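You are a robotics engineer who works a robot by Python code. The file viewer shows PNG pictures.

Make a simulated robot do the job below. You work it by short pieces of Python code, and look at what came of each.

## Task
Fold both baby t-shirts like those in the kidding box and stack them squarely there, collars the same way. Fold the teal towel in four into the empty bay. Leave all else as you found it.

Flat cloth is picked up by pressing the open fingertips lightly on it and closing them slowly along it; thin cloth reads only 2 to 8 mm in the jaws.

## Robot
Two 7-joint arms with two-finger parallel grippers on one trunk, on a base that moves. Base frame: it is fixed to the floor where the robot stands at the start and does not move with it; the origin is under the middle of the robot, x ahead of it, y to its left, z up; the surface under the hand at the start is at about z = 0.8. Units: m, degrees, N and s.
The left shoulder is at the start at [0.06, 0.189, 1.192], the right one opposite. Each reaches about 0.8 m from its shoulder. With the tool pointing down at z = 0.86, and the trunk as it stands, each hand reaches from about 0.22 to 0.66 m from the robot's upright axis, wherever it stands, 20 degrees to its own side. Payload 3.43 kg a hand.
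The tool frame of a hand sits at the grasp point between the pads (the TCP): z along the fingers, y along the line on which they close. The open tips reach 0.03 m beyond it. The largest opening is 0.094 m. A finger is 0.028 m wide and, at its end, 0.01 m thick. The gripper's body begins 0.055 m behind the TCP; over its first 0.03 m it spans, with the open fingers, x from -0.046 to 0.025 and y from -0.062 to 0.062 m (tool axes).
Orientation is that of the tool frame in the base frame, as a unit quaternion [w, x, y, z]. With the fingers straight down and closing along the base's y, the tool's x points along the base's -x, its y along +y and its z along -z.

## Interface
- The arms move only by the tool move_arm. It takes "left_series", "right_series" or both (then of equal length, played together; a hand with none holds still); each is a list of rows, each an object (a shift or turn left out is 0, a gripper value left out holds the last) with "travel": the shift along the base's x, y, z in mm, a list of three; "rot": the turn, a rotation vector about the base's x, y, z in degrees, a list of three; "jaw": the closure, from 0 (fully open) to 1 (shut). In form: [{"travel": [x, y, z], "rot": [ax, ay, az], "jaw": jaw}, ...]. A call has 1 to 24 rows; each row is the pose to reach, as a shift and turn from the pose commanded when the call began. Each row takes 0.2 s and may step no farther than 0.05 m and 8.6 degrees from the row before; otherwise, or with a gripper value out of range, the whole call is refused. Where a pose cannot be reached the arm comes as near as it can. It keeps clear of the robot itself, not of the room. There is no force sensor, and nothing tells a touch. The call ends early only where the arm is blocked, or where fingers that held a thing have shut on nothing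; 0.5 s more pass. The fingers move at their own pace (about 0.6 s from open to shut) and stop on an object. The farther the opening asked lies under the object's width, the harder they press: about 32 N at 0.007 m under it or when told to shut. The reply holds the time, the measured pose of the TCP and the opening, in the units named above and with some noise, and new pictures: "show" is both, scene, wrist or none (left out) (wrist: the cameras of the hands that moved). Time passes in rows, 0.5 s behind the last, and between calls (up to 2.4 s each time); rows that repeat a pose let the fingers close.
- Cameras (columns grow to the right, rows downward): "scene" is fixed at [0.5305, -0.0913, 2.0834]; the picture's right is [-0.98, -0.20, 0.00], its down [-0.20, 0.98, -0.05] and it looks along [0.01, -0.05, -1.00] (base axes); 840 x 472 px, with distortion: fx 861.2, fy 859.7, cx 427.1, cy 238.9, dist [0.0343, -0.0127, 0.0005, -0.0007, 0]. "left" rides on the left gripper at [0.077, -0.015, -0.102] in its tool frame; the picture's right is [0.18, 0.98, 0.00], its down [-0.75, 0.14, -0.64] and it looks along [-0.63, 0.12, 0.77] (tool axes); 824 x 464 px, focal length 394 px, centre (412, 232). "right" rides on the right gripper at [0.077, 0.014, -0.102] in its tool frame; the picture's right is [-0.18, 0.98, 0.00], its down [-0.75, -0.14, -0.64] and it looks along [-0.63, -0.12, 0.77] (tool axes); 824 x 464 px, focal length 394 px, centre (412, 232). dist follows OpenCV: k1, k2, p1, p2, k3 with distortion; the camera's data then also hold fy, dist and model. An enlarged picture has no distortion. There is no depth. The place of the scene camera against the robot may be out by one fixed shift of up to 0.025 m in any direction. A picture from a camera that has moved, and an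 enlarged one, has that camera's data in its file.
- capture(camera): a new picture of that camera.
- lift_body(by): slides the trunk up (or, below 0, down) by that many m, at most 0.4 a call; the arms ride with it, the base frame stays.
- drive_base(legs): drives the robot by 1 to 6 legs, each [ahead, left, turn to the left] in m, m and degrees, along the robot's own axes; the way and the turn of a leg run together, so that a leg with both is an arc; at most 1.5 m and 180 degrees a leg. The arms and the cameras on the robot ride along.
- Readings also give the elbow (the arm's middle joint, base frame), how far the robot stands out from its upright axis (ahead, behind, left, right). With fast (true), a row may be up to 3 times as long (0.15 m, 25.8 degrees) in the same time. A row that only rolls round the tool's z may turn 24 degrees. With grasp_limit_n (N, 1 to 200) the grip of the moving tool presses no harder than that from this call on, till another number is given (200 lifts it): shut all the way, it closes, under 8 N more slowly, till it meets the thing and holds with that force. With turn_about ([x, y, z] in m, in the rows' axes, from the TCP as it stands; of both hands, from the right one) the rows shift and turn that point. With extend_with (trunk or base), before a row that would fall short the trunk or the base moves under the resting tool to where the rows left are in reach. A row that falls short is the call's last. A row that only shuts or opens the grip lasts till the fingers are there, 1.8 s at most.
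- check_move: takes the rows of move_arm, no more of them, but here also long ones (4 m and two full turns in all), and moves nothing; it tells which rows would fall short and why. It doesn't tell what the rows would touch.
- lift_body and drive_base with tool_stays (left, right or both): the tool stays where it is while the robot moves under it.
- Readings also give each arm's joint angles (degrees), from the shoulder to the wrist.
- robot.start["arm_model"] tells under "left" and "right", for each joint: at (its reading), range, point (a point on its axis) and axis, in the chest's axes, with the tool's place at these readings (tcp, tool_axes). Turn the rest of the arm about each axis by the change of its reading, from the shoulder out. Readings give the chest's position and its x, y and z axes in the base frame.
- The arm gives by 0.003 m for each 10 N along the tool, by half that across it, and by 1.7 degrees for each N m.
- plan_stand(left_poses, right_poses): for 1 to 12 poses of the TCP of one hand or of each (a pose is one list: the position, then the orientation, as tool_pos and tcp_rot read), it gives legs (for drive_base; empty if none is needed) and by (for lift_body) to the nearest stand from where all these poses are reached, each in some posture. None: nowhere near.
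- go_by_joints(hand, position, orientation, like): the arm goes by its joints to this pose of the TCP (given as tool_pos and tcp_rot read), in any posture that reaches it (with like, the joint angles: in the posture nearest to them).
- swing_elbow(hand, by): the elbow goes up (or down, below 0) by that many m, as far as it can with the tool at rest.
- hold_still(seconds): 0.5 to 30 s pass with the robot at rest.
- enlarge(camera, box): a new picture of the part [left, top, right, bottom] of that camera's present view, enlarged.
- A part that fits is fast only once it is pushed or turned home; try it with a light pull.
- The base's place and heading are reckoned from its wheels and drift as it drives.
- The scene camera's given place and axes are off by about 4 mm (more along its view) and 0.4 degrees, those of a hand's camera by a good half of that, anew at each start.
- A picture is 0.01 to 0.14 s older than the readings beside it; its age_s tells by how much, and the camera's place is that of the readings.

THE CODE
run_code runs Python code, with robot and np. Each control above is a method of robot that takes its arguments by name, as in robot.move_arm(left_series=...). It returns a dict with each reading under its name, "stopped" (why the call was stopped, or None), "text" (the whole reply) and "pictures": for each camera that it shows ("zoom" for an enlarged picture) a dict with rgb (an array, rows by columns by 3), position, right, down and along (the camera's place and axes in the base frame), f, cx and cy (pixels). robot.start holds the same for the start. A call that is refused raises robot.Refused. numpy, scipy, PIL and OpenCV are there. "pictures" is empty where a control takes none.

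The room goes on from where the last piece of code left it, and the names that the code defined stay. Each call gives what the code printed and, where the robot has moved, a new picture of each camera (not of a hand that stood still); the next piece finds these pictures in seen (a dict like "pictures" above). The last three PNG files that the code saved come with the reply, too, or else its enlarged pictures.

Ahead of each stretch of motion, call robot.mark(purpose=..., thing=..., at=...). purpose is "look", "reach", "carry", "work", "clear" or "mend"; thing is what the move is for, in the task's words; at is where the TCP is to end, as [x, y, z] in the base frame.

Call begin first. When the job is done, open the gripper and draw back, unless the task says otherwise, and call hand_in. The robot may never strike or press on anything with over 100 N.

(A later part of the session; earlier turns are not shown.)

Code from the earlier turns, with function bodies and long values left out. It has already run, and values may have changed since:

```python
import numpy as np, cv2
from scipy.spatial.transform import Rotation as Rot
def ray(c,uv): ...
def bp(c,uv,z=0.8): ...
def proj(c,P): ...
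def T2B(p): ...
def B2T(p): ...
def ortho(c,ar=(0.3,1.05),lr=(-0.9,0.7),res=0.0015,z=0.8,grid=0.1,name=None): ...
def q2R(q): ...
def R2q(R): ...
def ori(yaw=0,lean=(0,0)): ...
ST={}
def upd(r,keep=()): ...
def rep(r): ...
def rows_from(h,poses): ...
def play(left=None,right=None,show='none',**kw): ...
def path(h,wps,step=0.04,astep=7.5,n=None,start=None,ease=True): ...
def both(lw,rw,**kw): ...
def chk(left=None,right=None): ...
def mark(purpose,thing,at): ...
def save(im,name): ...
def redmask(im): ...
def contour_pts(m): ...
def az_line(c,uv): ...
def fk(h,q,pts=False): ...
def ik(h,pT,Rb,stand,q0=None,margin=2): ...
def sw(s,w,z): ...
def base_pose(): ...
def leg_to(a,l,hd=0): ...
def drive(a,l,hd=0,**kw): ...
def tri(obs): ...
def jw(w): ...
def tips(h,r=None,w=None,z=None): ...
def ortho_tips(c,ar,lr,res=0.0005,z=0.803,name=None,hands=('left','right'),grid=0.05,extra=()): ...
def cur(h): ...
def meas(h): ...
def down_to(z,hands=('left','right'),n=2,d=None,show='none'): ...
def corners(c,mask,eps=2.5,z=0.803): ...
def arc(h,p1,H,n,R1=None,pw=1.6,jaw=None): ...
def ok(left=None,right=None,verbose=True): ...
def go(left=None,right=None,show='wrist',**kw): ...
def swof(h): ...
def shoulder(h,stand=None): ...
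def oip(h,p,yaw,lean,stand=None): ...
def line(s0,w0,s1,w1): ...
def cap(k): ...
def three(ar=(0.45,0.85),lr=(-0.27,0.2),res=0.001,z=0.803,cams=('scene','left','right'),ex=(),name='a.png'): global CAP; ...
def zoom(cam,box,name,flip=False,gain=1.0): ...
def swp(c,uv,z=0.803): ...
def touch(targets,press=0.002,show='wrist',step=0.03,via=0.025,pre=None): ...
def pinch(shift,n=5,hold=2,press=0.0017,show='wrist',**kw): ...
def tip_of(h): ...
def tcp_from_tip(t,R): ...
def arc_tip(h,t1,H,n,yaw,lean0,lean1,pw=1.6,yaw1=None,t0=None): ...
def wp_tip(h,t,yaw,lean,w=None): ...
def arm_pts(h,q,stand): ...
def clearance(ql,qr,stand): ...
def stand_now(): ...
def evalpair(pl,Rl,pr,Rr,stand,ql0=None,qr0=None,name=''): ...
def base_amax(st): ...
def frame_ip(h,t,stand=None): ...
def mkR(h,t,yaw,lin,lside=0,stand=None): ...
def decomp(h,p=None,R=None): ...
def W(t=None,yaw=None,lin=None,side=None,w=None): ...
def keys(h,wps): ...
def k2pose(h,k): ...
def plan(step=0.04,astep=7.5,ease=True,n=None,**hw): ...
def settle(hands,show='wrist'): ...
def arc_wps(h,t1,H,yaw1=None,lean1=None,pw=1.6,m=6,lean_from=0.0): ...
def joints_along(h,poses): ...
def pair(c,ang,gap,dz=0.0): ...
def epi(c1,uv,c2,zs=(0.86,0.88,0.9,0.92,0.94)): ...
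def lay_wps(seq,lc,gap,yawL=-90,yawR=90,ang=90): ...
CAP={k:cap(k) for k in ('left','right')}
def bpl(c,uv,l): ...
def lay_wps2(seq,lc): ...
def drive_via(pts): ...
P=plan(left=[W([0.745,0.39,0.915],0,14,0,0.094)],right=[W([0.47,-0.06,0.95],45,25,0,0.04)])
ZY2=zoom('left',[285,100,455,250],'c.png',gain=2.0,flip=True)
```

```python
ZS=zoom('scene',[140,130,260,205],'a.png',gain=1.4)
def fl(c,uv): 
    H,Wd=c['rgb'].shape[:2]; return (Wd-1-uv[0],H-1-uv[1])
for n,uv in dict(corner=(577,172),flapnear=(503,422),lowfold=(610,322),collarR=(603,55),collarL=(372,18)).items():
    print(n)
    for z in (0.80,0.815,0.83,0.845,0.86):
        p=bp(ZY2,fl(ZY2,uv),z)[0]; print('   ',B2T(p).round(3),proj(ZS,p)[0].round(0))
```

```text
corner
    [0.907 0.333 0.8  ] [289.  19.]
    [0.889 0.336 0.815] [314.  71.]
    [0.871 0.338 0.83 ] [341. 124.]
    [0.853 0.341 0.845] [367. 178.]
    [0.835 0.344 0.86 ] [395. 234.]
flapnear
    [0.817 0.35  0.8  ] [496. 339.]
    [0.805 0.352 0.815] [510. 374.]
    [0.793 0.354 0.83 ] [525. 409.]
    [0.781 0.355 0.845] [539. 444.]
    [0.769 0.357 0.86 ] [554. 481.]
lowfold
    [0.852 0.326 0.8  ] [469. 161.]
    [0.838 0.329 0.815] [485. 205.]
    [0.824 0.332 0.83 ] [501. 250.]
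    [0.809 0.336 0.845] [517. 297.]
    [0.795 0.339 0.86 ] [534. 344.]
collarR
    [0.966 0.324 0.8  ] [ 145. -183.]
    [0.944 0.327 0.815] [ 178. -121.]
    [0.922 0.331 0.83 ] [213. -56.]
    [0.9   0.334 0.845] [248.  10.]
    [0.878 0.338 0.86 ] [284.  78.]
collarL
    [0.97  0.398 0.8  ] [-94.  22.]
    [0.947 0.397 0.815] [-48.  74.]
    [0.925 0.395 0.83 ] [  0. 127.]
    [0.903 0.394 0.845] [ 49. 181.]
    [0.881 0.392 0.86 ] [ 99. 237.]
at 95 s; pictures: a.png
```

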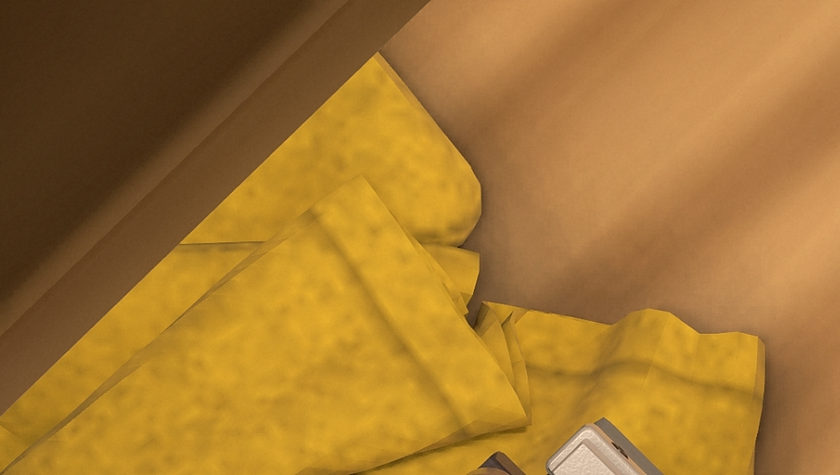

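```python
mark('reach','yellow baby t-shirt, hem corner',[0.83,0.35,0.856])
P=plan(step=0.025,left=[W([0.835,0.348,0.872],-11,24,12,0.042)])
r=go(**P)
ZY3=zoom('left',[290,20,550,230],'a.png',gain=1.9,flip=True)
```

```text
left tcp [0.8228 0.3446 0.8985] z [ 0.41  0.19 -0.89] y [0.13 0.95 0.27] w 0.0422 J [-7.7, 64.4, 6.6, 72.9, -48.6, 18.8, 40.5] elb [0.55 0.33 1.28]
right tcp [ 0.4572 -0.0559  0.9775] z [ 0.41 -0.1  -0.91] y [-0.63  0.68 -0.36] w 0.0396 J [12.4, -8.2, 53.9, 140.0, 1.3, -30.5, -58.4] elb [ 0.36 -0.03  1.44]
t 97.2 base [0.1934 0.1795] 0.5 chest z 1.1933 stopped None
at 97 s; pictures: scene, left, a.png
```

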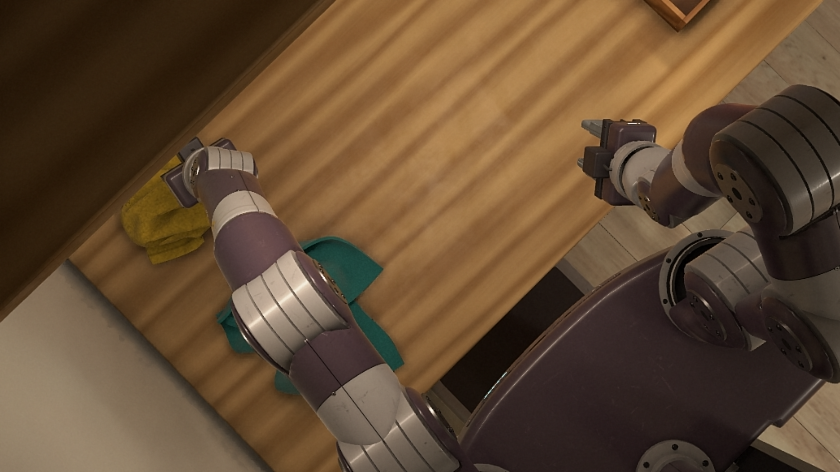

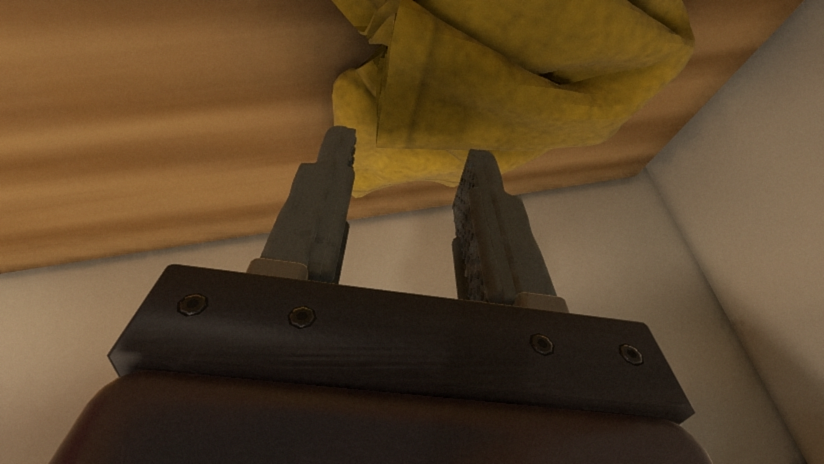

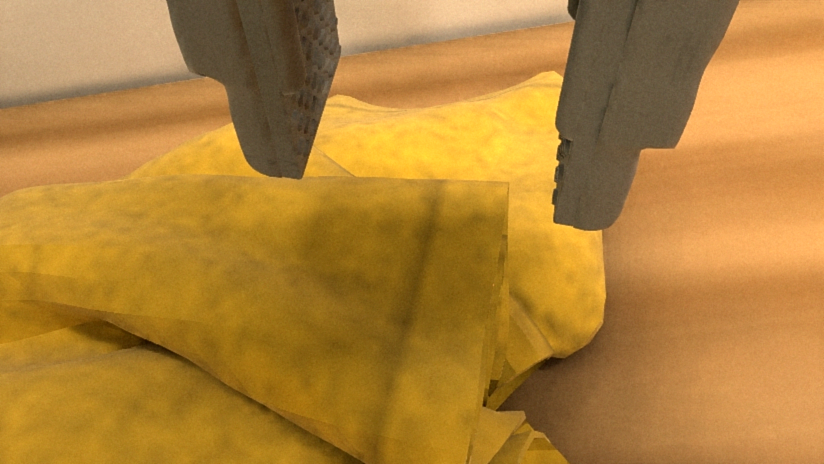

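```python
print('corner',tri([(ZY2,fl(ZY2,(577,172))),(ZY3,fl(ZY3,(509,182)))]),tri([(ZS,(363,175)),(ZY3,fl(ZY3,(509,182)))]))
print('collar',tri([(ZY2,fl(ZY2,(600,53))),(ZY3,fl(ZY3,(555,71)))]))
print('low corner',tri([(ZY2,fl(ZY2,(578,325))),(ZY3,fl(ZY3,(552,355)))]))
print('crease',tri([(ZY2,fl(ZY2,(262,224))),(ZY3,fl(ZY3,(146,343)))]))
```

```text
corner (array([0.8612, 0.3399, 0.839 ]), np.float64(0.0007883228469295952)) (array([0.854 , 0.3403, 0.8458]), np.float64(0.0010967592078505943))
collar (array([0.9589, 0.3256, 0.8059]), np.float64(0.0006410674876150617))
low corner (array([0.8371, 0.336 , 0.8139]), np.float64(0.00048793506570016834))
crease (array([0.8225, 0.4073, 0.8446]), np.float64(0.0003146813666111905))
at 97 s; pictures: none, as the robot has not moved
```

```python
r=go(**plan(step=0.014,left=[W([0.847,0.351,0.831])]),show='wrist')
ZY4=zoom('left',[290,20,550,230],'a.png',gain=1.9,flip=True)
r=pinch({'left':np.array([0.001,0.008,0.001])},n=4,press=None)
ZY5=zoom('left',[290,20,550,230],'b.png',gain=1.9,flip=True)
```

```text
left tcp [0.8351 0.3476 0.8575] z [ 0.41  0.19 -0.89] y [0.13 0.95 0.27] w 0.0422 J [-7.2, 73.2, 5.2, 65.0, -46.9, 19.0, 38.4] elb [0.56 0.33 1.24]
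right tcp [ 0.4573 -0.0558  0.9776] z [ 0.41 -0.1  -0.91] y [-0.63  0.69 -0.36] w 0.0396 J [12.4, -8.2, 53.9, 140.0, 1.3, -30.5, -58.4] elb [ 0.36 -0.03  1.44]
t 98.5 base [0.1934 0.1795] 0.5 chest z 1.1933 stopped None
left tcp [0.8364 0.3553 0.859 ] z [ 0.4   0.19 -0.89] y [0.13 0.96 0.26] w 0.0044 J [-6.3, 73.4, 4.5, 65.1, -45.3, 19.1, 35.9] elb [0.56 0.34 1.24]
right tcp [ 0.4572 -0.0557  0.9776] z [ 0.41 -0.1  -0.91] y [-0.63  0.68 -0.36] w 0.0396 J [12.4, -8.2, 53.9, 140.0, 1.3, -30.5, -58.4] elb [ 0.36 -0.03  1.44]
t 101.3 base [0.1934 0.1795] 0.5 chest z 1.1933 stopped None
at 101 s; pictures: scene, left, a.png, b.png
```

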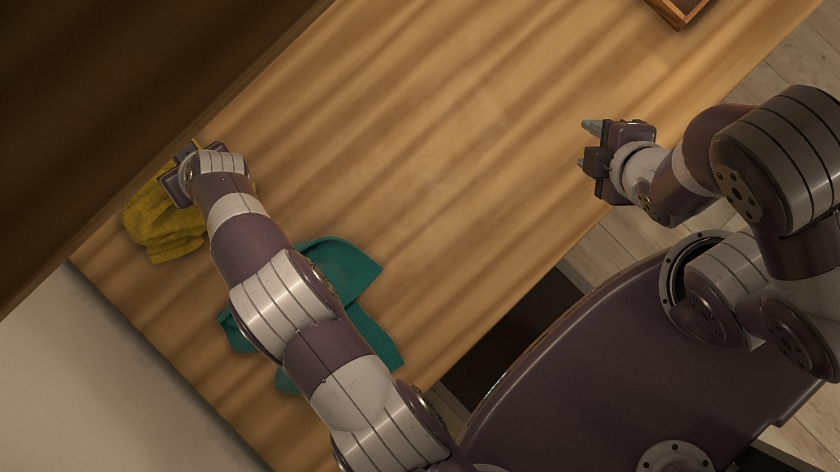

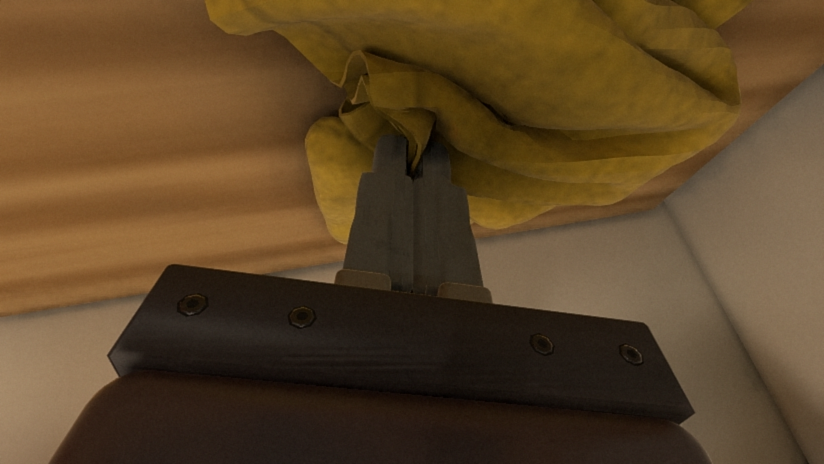

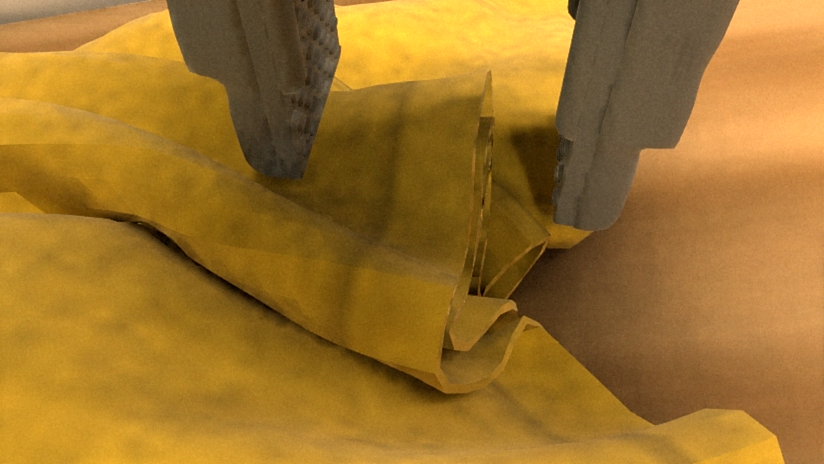

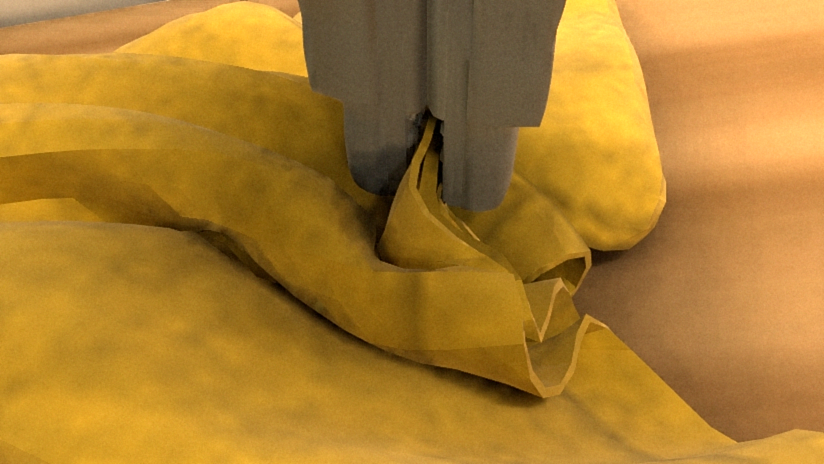

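```python
mark('carry','yellow baby t-shirt',[0.58,0.05,1.2])
r=go(**plan(step=0.03,left=[W([0.835,0.34,0.885]),W([0.80,0.29,0.95],-20,32,6),W([0.77,0.22,0.99],-30,38,0)]))
zoom('scene',[90,90,370,290],'a.png',gain=1.3)
```

```text
left tcp [0.752  0.227  1.0145] z [ 0.6  -0.17 -0.78] y [0.45 0.88 0.15] w 0.0041 J [-15.9, 13.8, 57.1, 70.7, -80.6, -0.3, 66.1] elb [0.44 0.31 1.37]
right tcp [ 0.4571 -0.0559  0.9776] z [ 0.41 -0.1  -0.91] y [-0.63  0.69 -0.36] w 0.0396 J [12.3, -8.1, 53.9, 139.9, 1.3, -30.4, -58.4] elb [ 0.37 -0.03  1.44]
t 103.4 base [0.1934 0.1795] 0.5 chest z 1.1936 stopped None
at 104 s; pictures: scene, left, a.png
```

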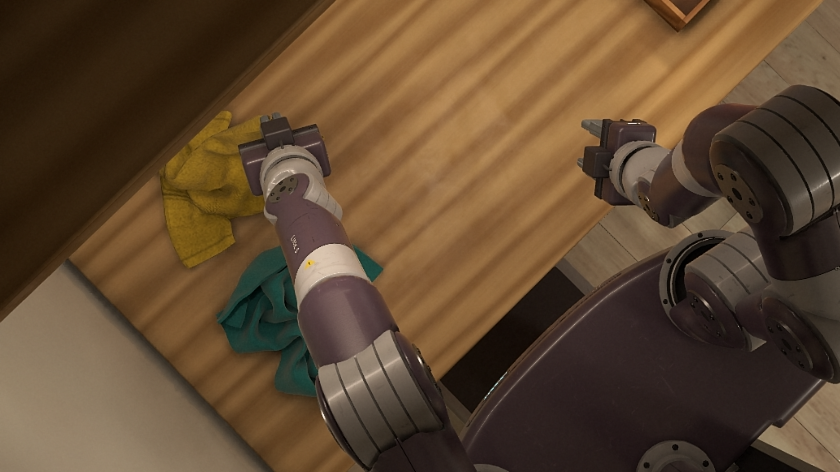

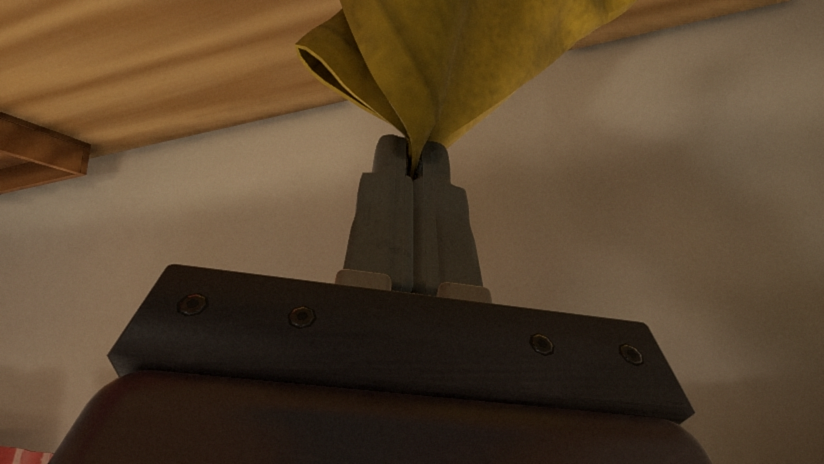

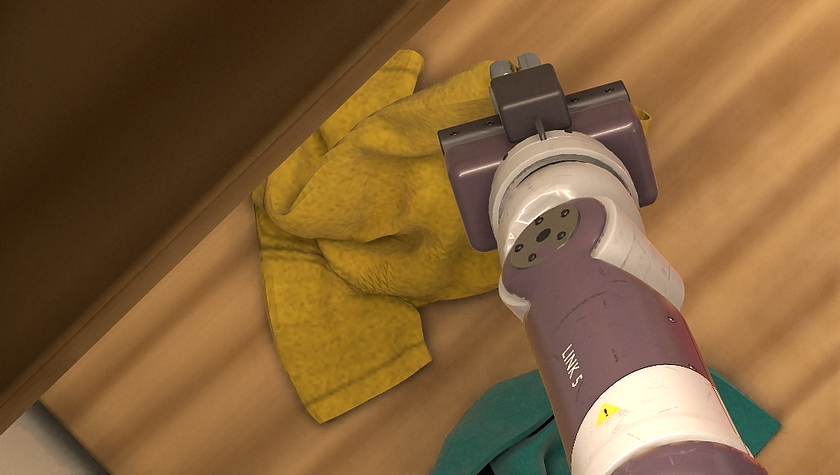

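```python
r=drive(0.15,-0.09,0)
zoom('scene',[200,0,620,280],'a.png',gain=1.3)
```

```text
left tcp [ 0.7091 -0.0389  1.0138] z [ 0.59 -0.17 -0.79] y [0.45 0.88 0.15] w 0.0041 J [-15.9, 13.9, 57.2, 70.7, -80.6, -0.3, 66.1] elb [0.4  0.05 1.37]
right tcp [ 0.4136 -0.3215  0.9774] z [ 0.41 -0.1  -0.91] y [-0.63  0.69 -0.36] w 0.0396 J [12.3, -8.1, 53.9, 139.9, 1.3, -30.4, -58.4] elb [ 0.32 -0.3   1.44]
t 107.4 base [ 0.1492 -0.0846] 0.4 chest z 1.1935 stopped None
at 108 s; pictures: scene, right, left, a.png
```

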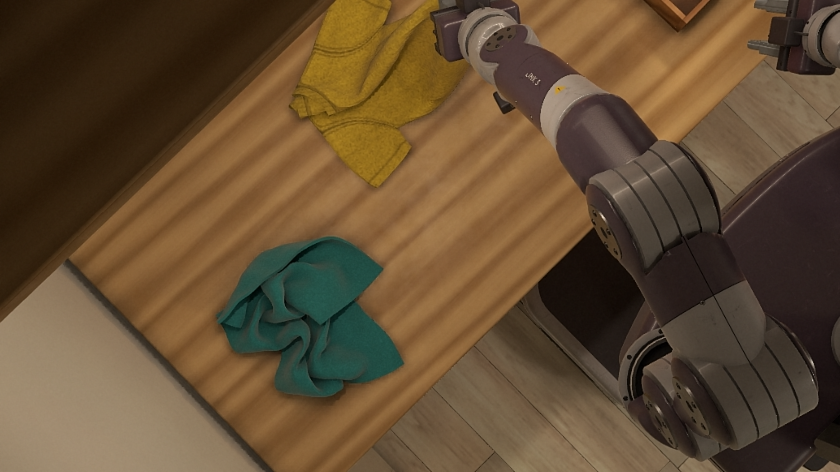

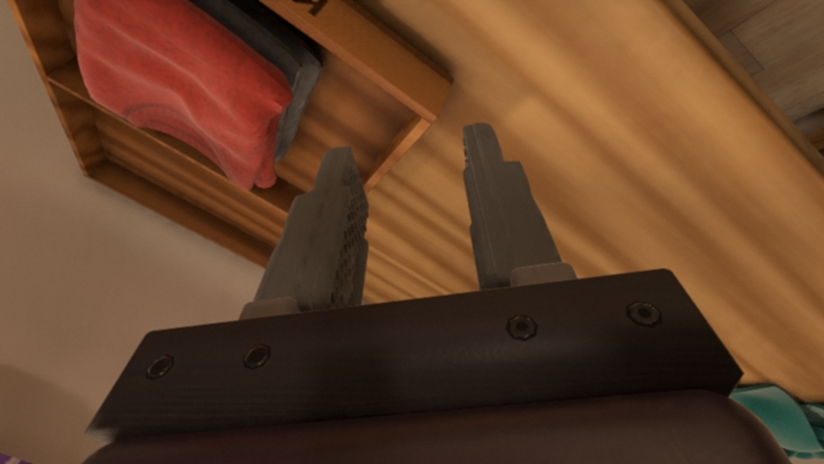

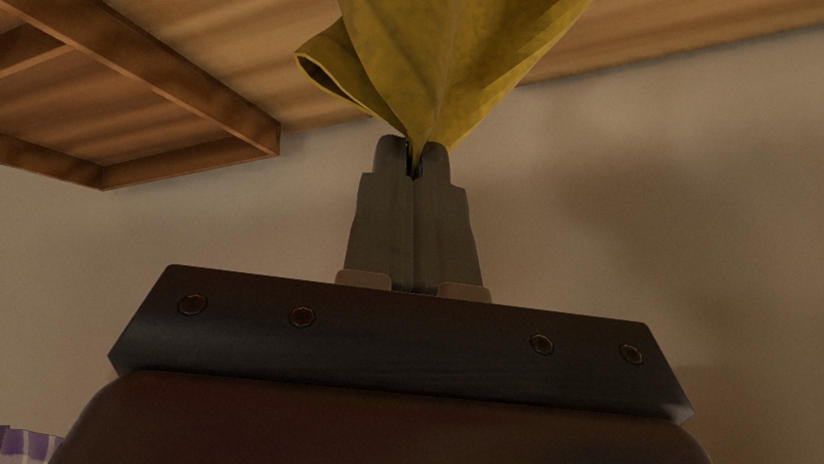

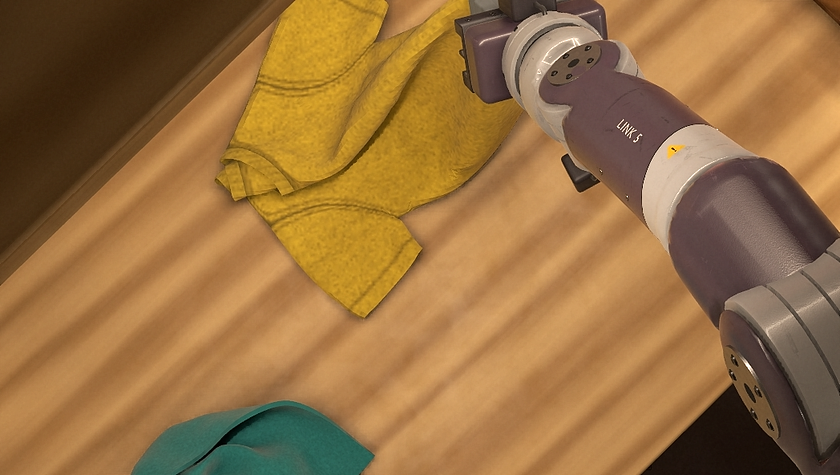

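```python
zoom('scene',[265,65,375,140],'a.png',gain=1.3)
CS=cap('scene'); ortho(CS,ar=(0.5,0.95),lr=(-0.2,0.3),res=0.0007,name='b.png',grid=0.05)
zoom('left',[270,0,610,190],'c.png',gain=1.9)
```

```text
at 108 s; pictures: a.png, b.png, c.png
```

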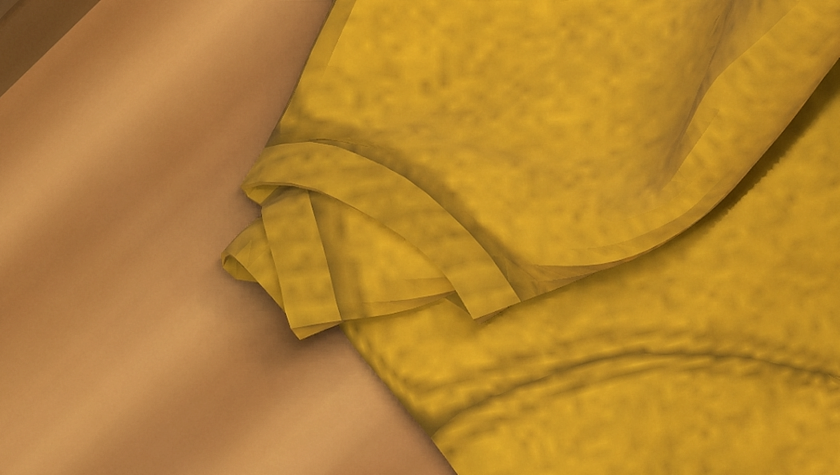

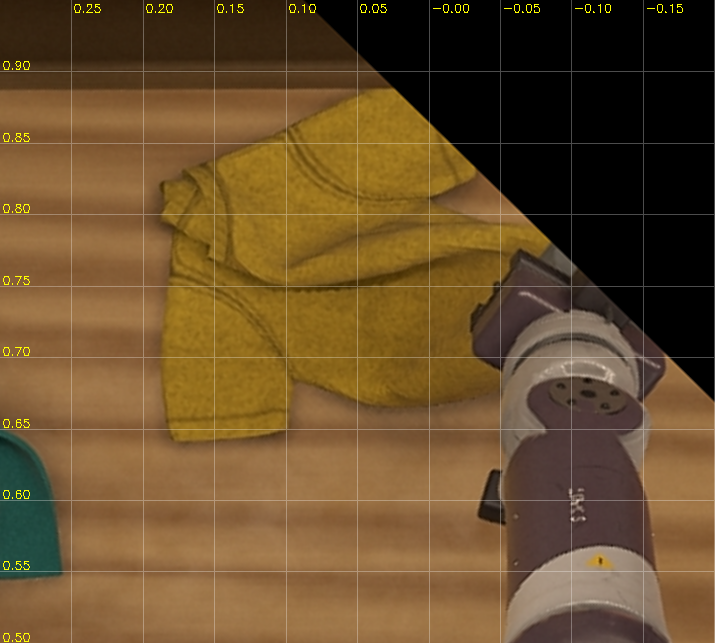

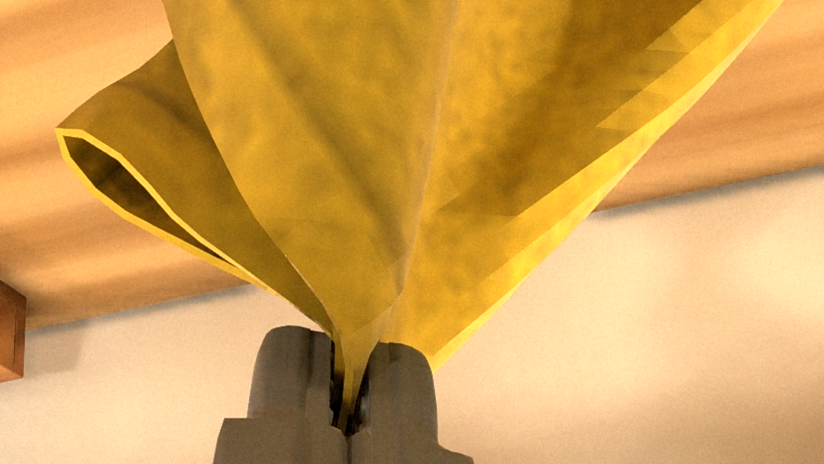

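```python
print(decomp('left'))
cands=[[W([0.62,-0.09,0.94],-45,34,0),W([0.52,-0.135,0.875],-60,26,0),W([0.47,-0.155,0.83],-65,20,0)],
       [W([0.70,-0.055,0.975],-35,44,0),W([0.60,-0.10,0.925],-48,40,0),W([0.52,-0.135,0.875],-60,30,0),W([0.47,-0.155,0.83],-65,25,0)],
       [W([0.70,-0.055,0.975],-35,30,0),W([0.60,-0.10,0.925],-48,15,0),W([0.52,-0.135,0.875],-60,5,0),W([0.47,-0.155,0.83],-65,0,0)]]
for c in cands:
    P=plan(step=0.03,left=c); g=ok(**P); print(g,len(P['left']))
    if g: break
```

```text
[  0.7269  -0.044    0.9902 -30.0493  38.1484   0.0524   0.    ]
True 11
at 108 s; pictures: scene
```

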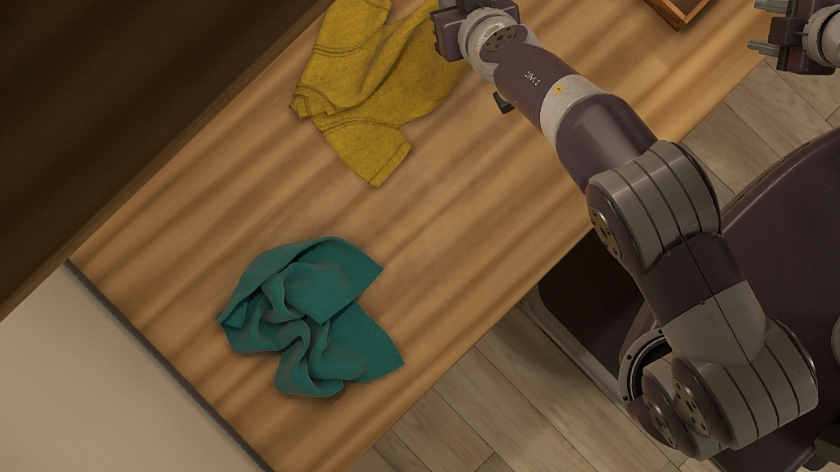

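```python
mark('carry','yellow baby t-shirt',[0.46,-0.15,0.86])
P=plan(step=0.03,left=[W([0.62,-0.09,0.94],-38,34,0),W([0.52,-0.135,0.875],-45,26,0),W([0.47,-0.155,0.83],-48,20,0)])
r=go(**P)
```

```text
left tcp [ 0.4626 -0.1469  0.8584] z [ 0.24 -0.24 -0.94] y [0.74 0.67 0.02] w 0.0041 J [-44.4, 7.1, 90.2, 65.3, -4.5, -2.8, 0.6] elb [ 0.33 -0.02  1.3 ]
right tcp [ 0.4134 -0.3212  0.9775] z [ 0.41 -0.1  -0.91] y [-0.63  0.69 -0.36] w 0.0396 J [12.3, -8.1, 55.0, 139.1, 1.4, -30.8, -58.4] elb [ 0.32 -0.3   1.44]
t 110.6 base [ 0.1492 -0.0846] 0.4 chest z 1.1964 stopped None
at 111 s; pictures: scene, left
```

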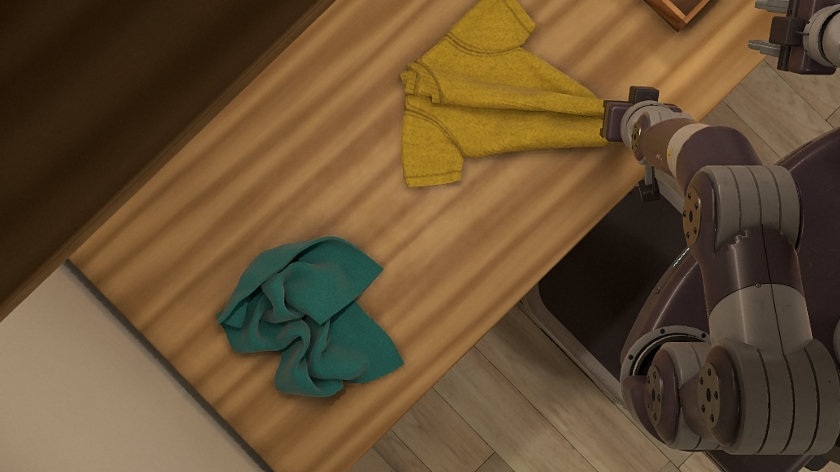

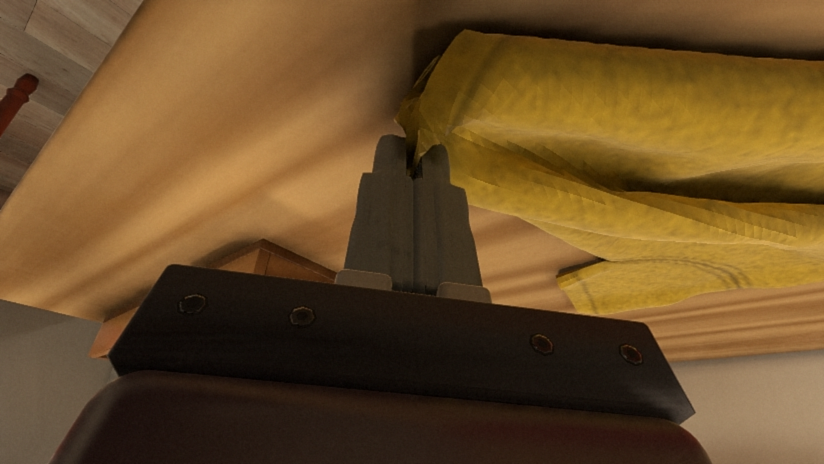

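```python
ZS=zoom('scene',[370,0,590,200],'a.png',gain=1.2)
def ortho_z(box,ar,lr,res=0.0005,name='b.png',z=0.803,grid=0.05,gain=1.2,cam='scene'):
    c=robot.enlarge(camera=cam,box=[int(b) for b in box])['pictures']['zoom']
    im=ortho(c,ar,lr,res,z,grid); im=np.clip(im*gain,0,255).astype(np.uint8)
    if name: save(im,name)
    return c
ortho_z([370,0,590,200],(0.55,0.82),(-0.16,0.18),res=0.0004,grid=0.02)
```

```text
at 111 s; pictures: a.png, b.png
```

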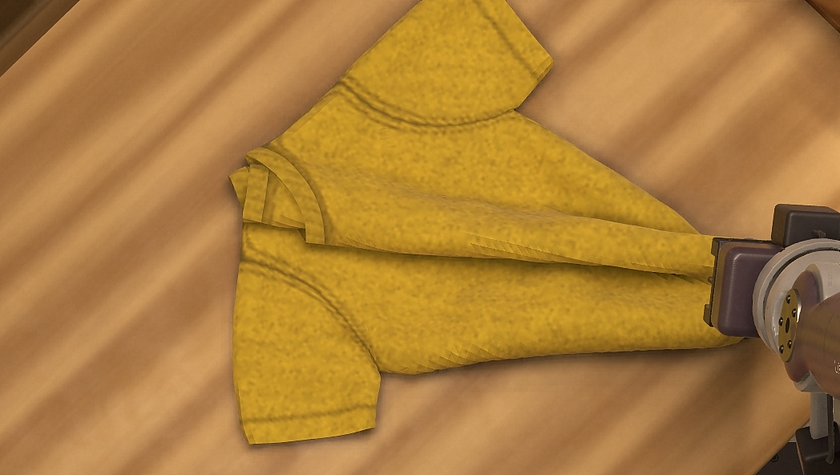

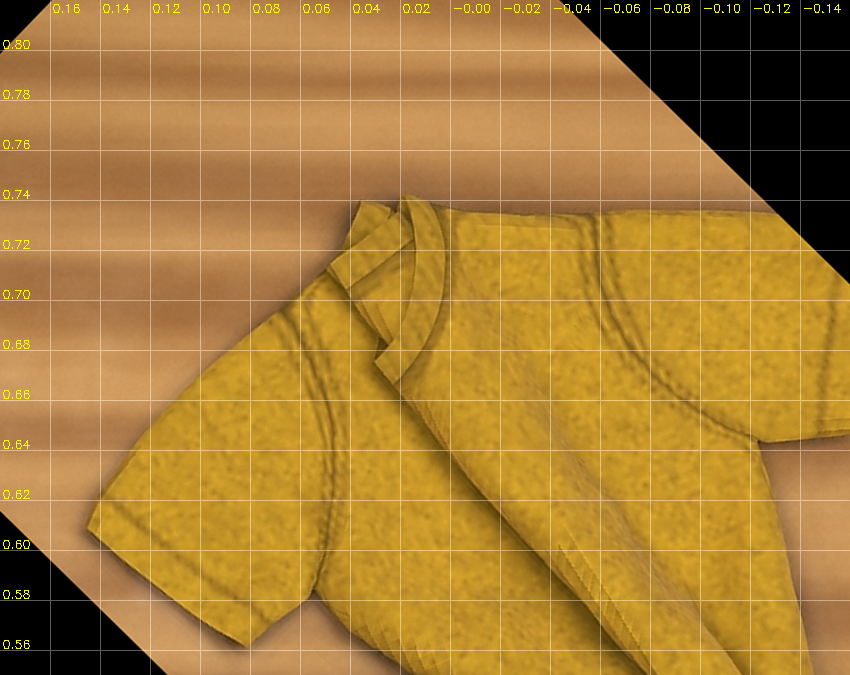

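```python
mark('clear','yellow baby t-shirt, hem',[0.47,-0.14,0.95])
P=plan(step=0.03,left=[W([0.462,-0.163,0.838],w=0.034),W([0.47,-0.15,0.88],lin=14),W([0.52,-0.09,0.92],-60,6,0)])
P['left'].insert(0,(ST['left']['p'],ST['left']['R'],jw(0.024)))
r=go(**P,show='none')
mark('reach','yellow baby t-shirt, shoulders',[0.70,0.0,0.835])
r=drive(0.168,-0.08,15)
nL=np.array([0.81,0.58]); nR=np.array([1.0,0.0])
eL=np.array([0.689,0.072]); eR=np.array([0.735,-0.062])
P=plan(left=[W(np.r_[eL-0.014*nL,0.84],-55,0,0,0.034)],right=[W(np.r_[eR-0.014*nR,0.835],90,0,0,0.034)])
r=go(**P)
three(ar=(0.6,0.8),lr=(-0.14,0.15),res=0.0006,cams=('left','right'))
```

```text
left tcp [ 0.5171 -0.0876  0.9496] z [ 0.09 -0.06 -0.99] y [0.87 0.5  0.04] w 0.034 J [-31.6, 0.3, 75.6, 70.5, 1.0, 27.4, -29.6] elb [0.35 0.02 1.36]
right tcp [ 0.4136 -0.3208  0.9775] z [ 0.41 -0.1  -0.91] y [-0.63  0.69 -0.36] w 0.0396 J [12.3, -8.1, 55.1, 139.1, 1.3, -30.9, -58.3] elb [ 0.32 -0.3   1.44]
t 112.9 base [ 0.1492 -0.0846] 0.4 chest z 1.1966 stopped None
left tcp [0.5227 0.0149 0.9502] z [ 0.1  -0.03 -0.99] y [0.7  0.71 0.05] w 0.034 J [-31.7, 0.2, 75.6, 70.6, 0.5, 27.3, -29.1] elb [0.33 0.07 1.36]
right tcp [ 0.4844 -0.2378  0.9773] z [ 0.42  0.01 -0.91] y [-0.79  0.5  -0.36] w 0.0396 J [12.3, -8.1, 55.0, 139.1, 1.3, -30.8, -58.3] elb [ 0.39 -0.24  1.44]
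t 114.6 base [ 0.1663 -0.0799] 15.6 chest z 1.1964 stopped None
left tcp [0.6777 0.0641 0.8699] z [ 0.01 -0.   -1.  ] y [0.82 0.58 0.  ] w 0.034 J [-21.6, 54.6, 43.1, 35.0, 0.0, 46.9, -48.9] elb [0.45 0.09 1.24]
right tcp [ 0.7216 -0.0611  0.8652] z [ 0. -0. -1.] y [-1.  0. -0.] w 0.0337 J [-7.1, 57.7, 23.8, 62.9, -0.3, 35.4, -66.9] elb [ 0.55 -0.13  1.27]
t 117.6 base [ 0.1663 -0.0799] 15.6 chest z 1.1977 stopped None
at 118 s; pictures: scene, right, left, a.png
```

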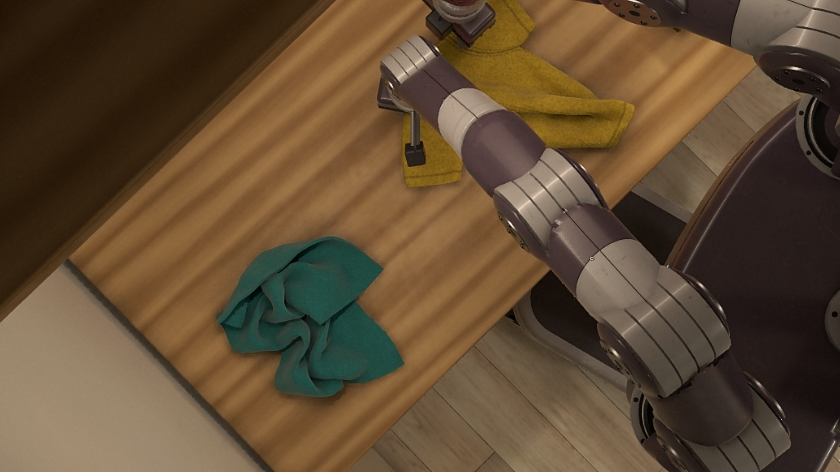

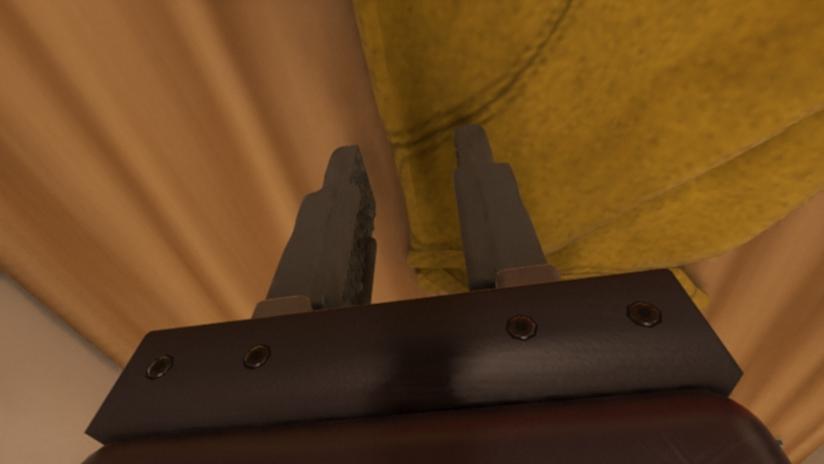

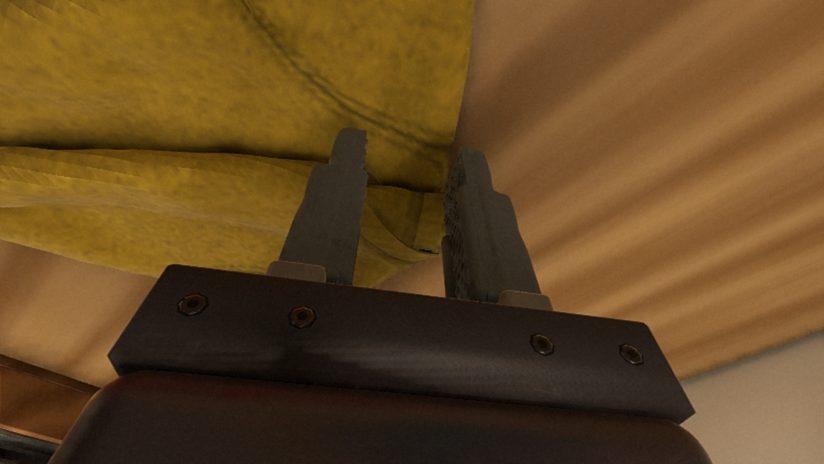

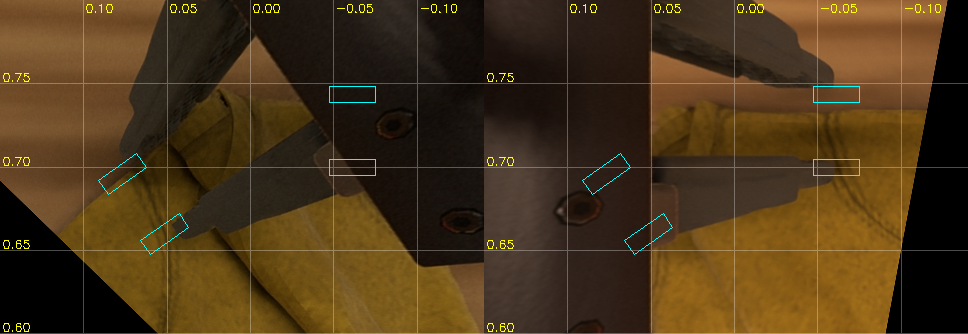

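```python
r=go(**plan(step=0.012,left=[W(np.r_[eL-0.009*nL+[-0.001,0.002],0.8035])],right=[W(np.r_[eR-0.015*nR,0.7955])]),show='none')
settle(['left','right'])
mark('work','yellow baby t-shirt, spread and turn over',[0.6,0.0,1.17])
r=pinch({'left':-0.011*nL,'right':-0.011*nR},n=4)
zoom('right',[310,50,490,190],'b.png',gain=1.6); zoom('left',[320,50,500,190],'c.png',gain=1.6)
```

```text
left tcp [0.6817 0.0686 0.836 ] z [ 0.01 -0.   -1.  ] y [0.82 0.58 0.  ] w 0.034 J [-21.0, 62.5, 39.8, 31.2, 0.1, 46.1, -49.5] elb [0.46 0.09 1.2 ]
right tcp [ 0.7199 -0.0608  0.8269] z [ 0. -0. -1.] y [-1.  0. -0.] w 0.0337 J [-7.2, 64.0, 23.7, 58.8, -0.3, 33.4, -66.9] elb [ 0.55 -0.13  1.24]
t 118.9 base [ 0.1663 -0.0799] 15.6 chest z 1.1979 stopped None
give {'left': 0.0025, 'right': 0.0014}
left tcp [0.6729 0.0621 0.8365] z [ 0.  0. -1.] y [0.82 0.58 0.01] w 0.003 J [-21.9, 60.1, 42.0, 33.0, -0.3, 44.6, -48.3] elb [0.46 0.08 1.21]
right tcp [ 0.7101 -0.0606  0.8268] z [ 0.  0. -1.] y [-1.  0. -0.] w 0.003 J [-7.6, 62.2, 25.1, 61.0, 0.0, 31.6, -66.7] elb [ 0.55 -0.13  1.25]
t 121.2 base [ 0.1663 -0.0799] 15.6 chest z 1.1977 stopped None
at 121 s; pictures: scene, right, left, b.png, c.png
```

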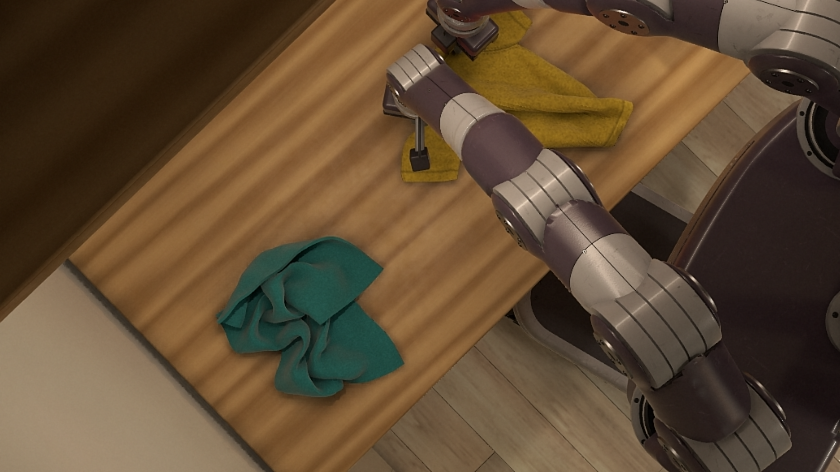

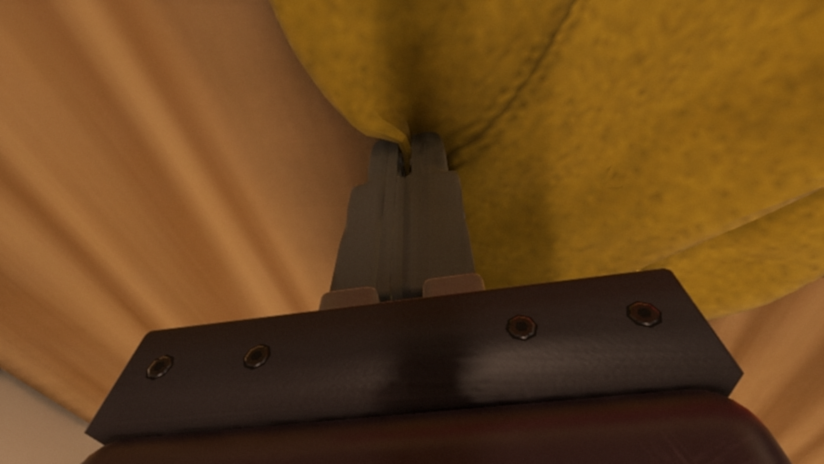

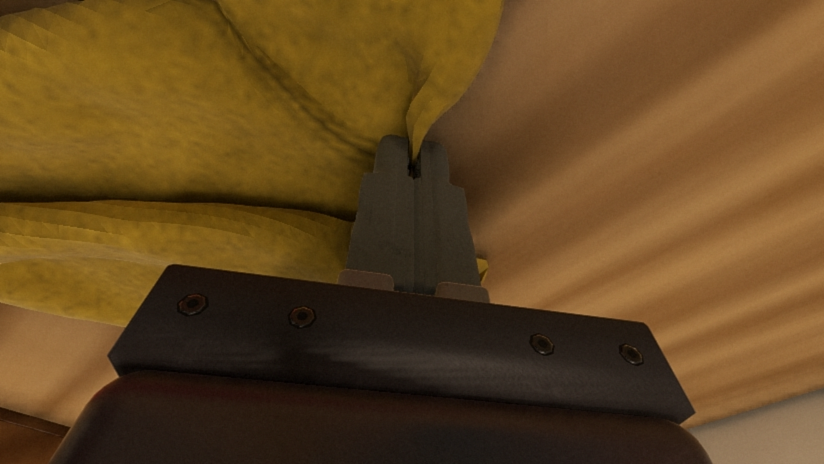

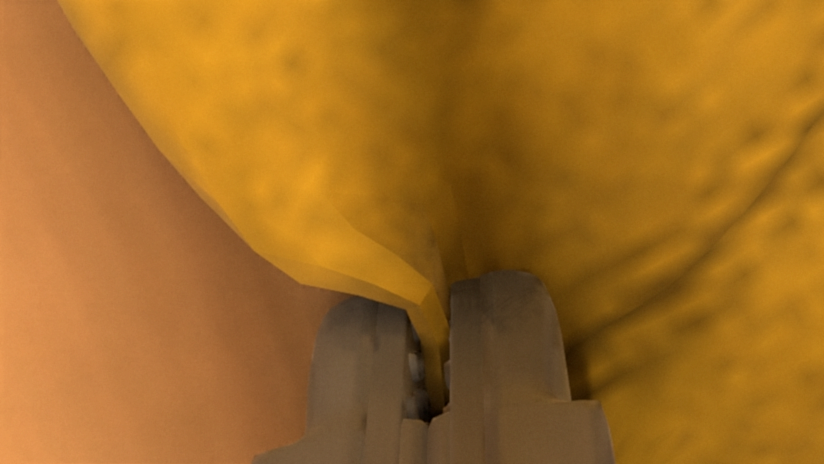

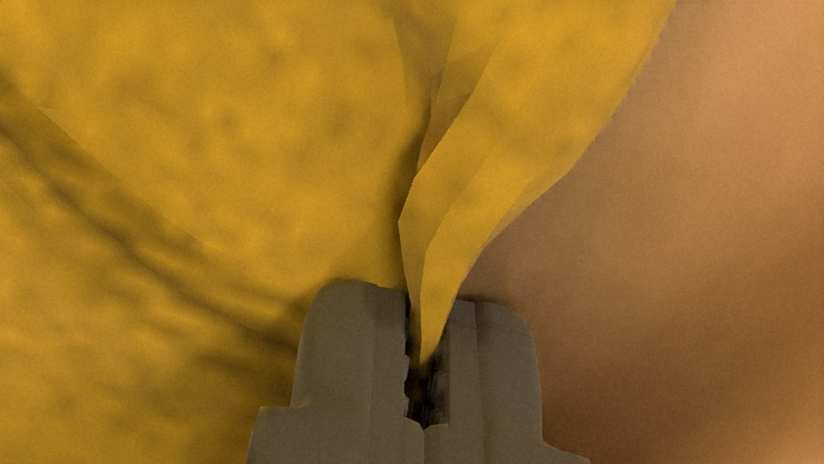

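```python
kl,kr=decomp('left'),decomp('right'); c0=(kl[:3]+kr[:3])/2; dv=kl[:3]-kr[:3]; print(c0,np.linalg.norm(dv[:2]),np.degrees(np.arctan2(dv[1],dv[0])))
def two(seq):
    """seq rows: centre(3), line angle, gap, dz, yawL, yawR, linL, linR"""
    lw=[];rw=[]
    for c,ang,gap,dz,yl,yr,ll,lr in seq:
        a,b=pair(c,ang,gap,dz); lw.append(W(a,yl,ll,0)); rw.append(W(b,yr,lr,0))
    return dict(left=lw,right=rw)
P=plan(step=0.03,astep=5,**two([([0.672,-0.01,0.85],108,0.165,0.008,-62,98,6,4),([0.63,-0.025,0.94],110,0.205,0.008,-70,110,14,10),([0.59,-0.02,1.04],112,0.21,0.008,-68,112,20,18),([0.575,0.0,1.14],115,0.212,0.008,-65,115,26,25)]))
r=go(**P)
```

```text
[0.6904 0.0002 0.7997] 0.129842982097609 106.64852505617074
left tcp [0.5169 0.0974 1.1715] z [ 0.44 -0.03 -0.9 ] y [0.82 0.42 0.38] w 0.003 J [-18.5, -16.8, 29.6, 116.4, 1.2, 24.9, -63.4] elb [0.2  0.12 1.5 ]
right tcp [ 0.6077 -0.1005  1.1634] z [ 0.39  0.17 -0.91] y [-0.82 -0.38 -0.42] w 0.003 J [-8.3, -12.4, 30.2, 112.0, -0.4, 25.1, -90.7] elb [ 0.32 -0.23  1.5 ]
t 124.3 base [ 0.1663 -0.0799] 15.6 chest z 1.2007 stopped None
at 124 s; pictures: scene, right, left
```

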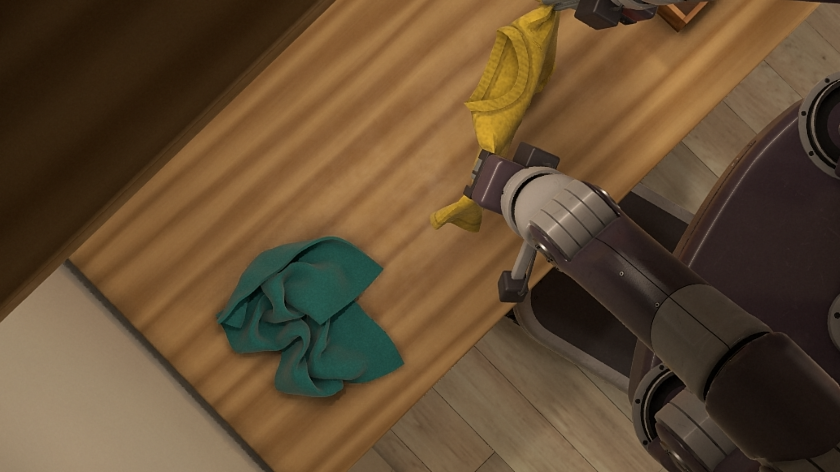

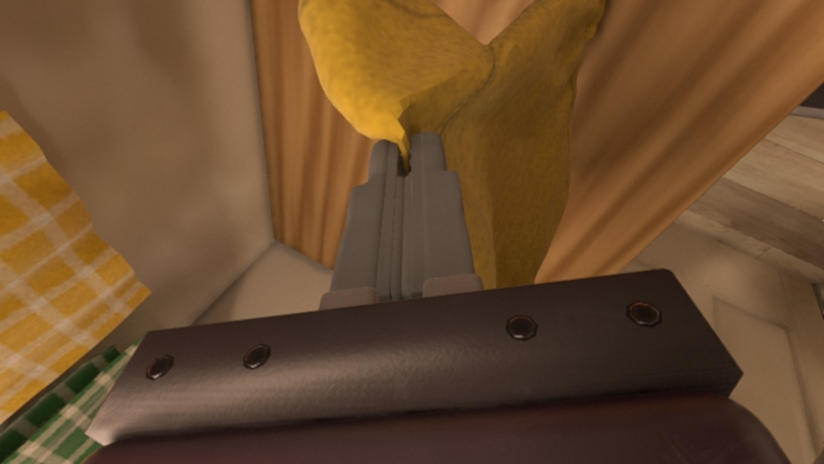

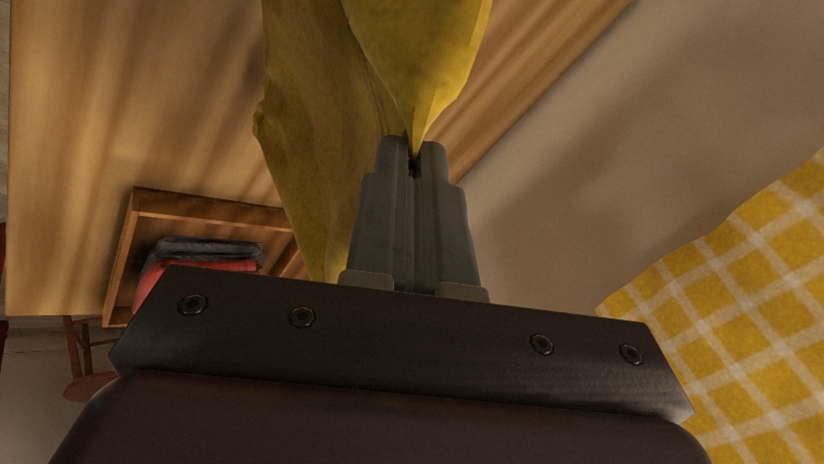

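```python
CAP={k:cap(k) for k in ('scene','left','right')}
def bpa(c,uv,a):
    d=B2T(ray(c,uv)); o=B2T(c['position']); return o+((a-o[0])/d[:,0])[:,None]*d
for a_ in (0.7,0.8,0.9,0.97): print(a_,bpa(CAP['left'],[(823,463),(597,308),(823,150)],a_).round(3).tolist(),bpa(CAP['right'],[(0,463),(150,292),(5,112)],a_).round(3).tolist())
print(tri([(CAP['left'],(597,308)),(CAP['right'],(5,112))]))
zoom('scene',[400,0,620,250],'a.png',gain=1.2); zoom('left',[230,0,520,290],'b.png',gain=1.8); zoom('right',[280,0,620,290],'c.png',gain=1.6)
```

```text
0.7 [[0.7, 0.113, 1.295], [0.7, 0.064, 1.189], [0.7, 0.2, 1.18]] [[0.7, -0.006, 1.272], [0.7, -0.025, 1.203], [0.7, -0.12, 1.211]]
0.8 [[0.8, 0.094, 1.316], [0.8, 0.027, 1.17], [0.8, 0.214, 1.157]] [[0.8, 0.163, 1.292], [0.8, 0.126, 1.16], [0.8, -0.055, 1.176]]
0.9 [[0.9, 0.075, 1.336], [0.9, -0.01, 1.15], [0.9, 0.227, 1.134]] [[0.9, 0.332, 1.313], [0.9, 0.278, 1.118], [0.9, 0.011, 1.141]]
0.97 [[0.97, 0.061, 1.35], [0.97, -0.036, 1.137], [0.97, 0.237, 1.118]] [[0.97, 0.45, 1.327], [0.97, 0.384, 1.088], [0.97, 0.056, 1.117]]
(array([ 0.879 , -0.0032,  1.1517]), np.float64(0.0028118289127749977))
at 126 s; pictures: a.png, b.png, c.png
```

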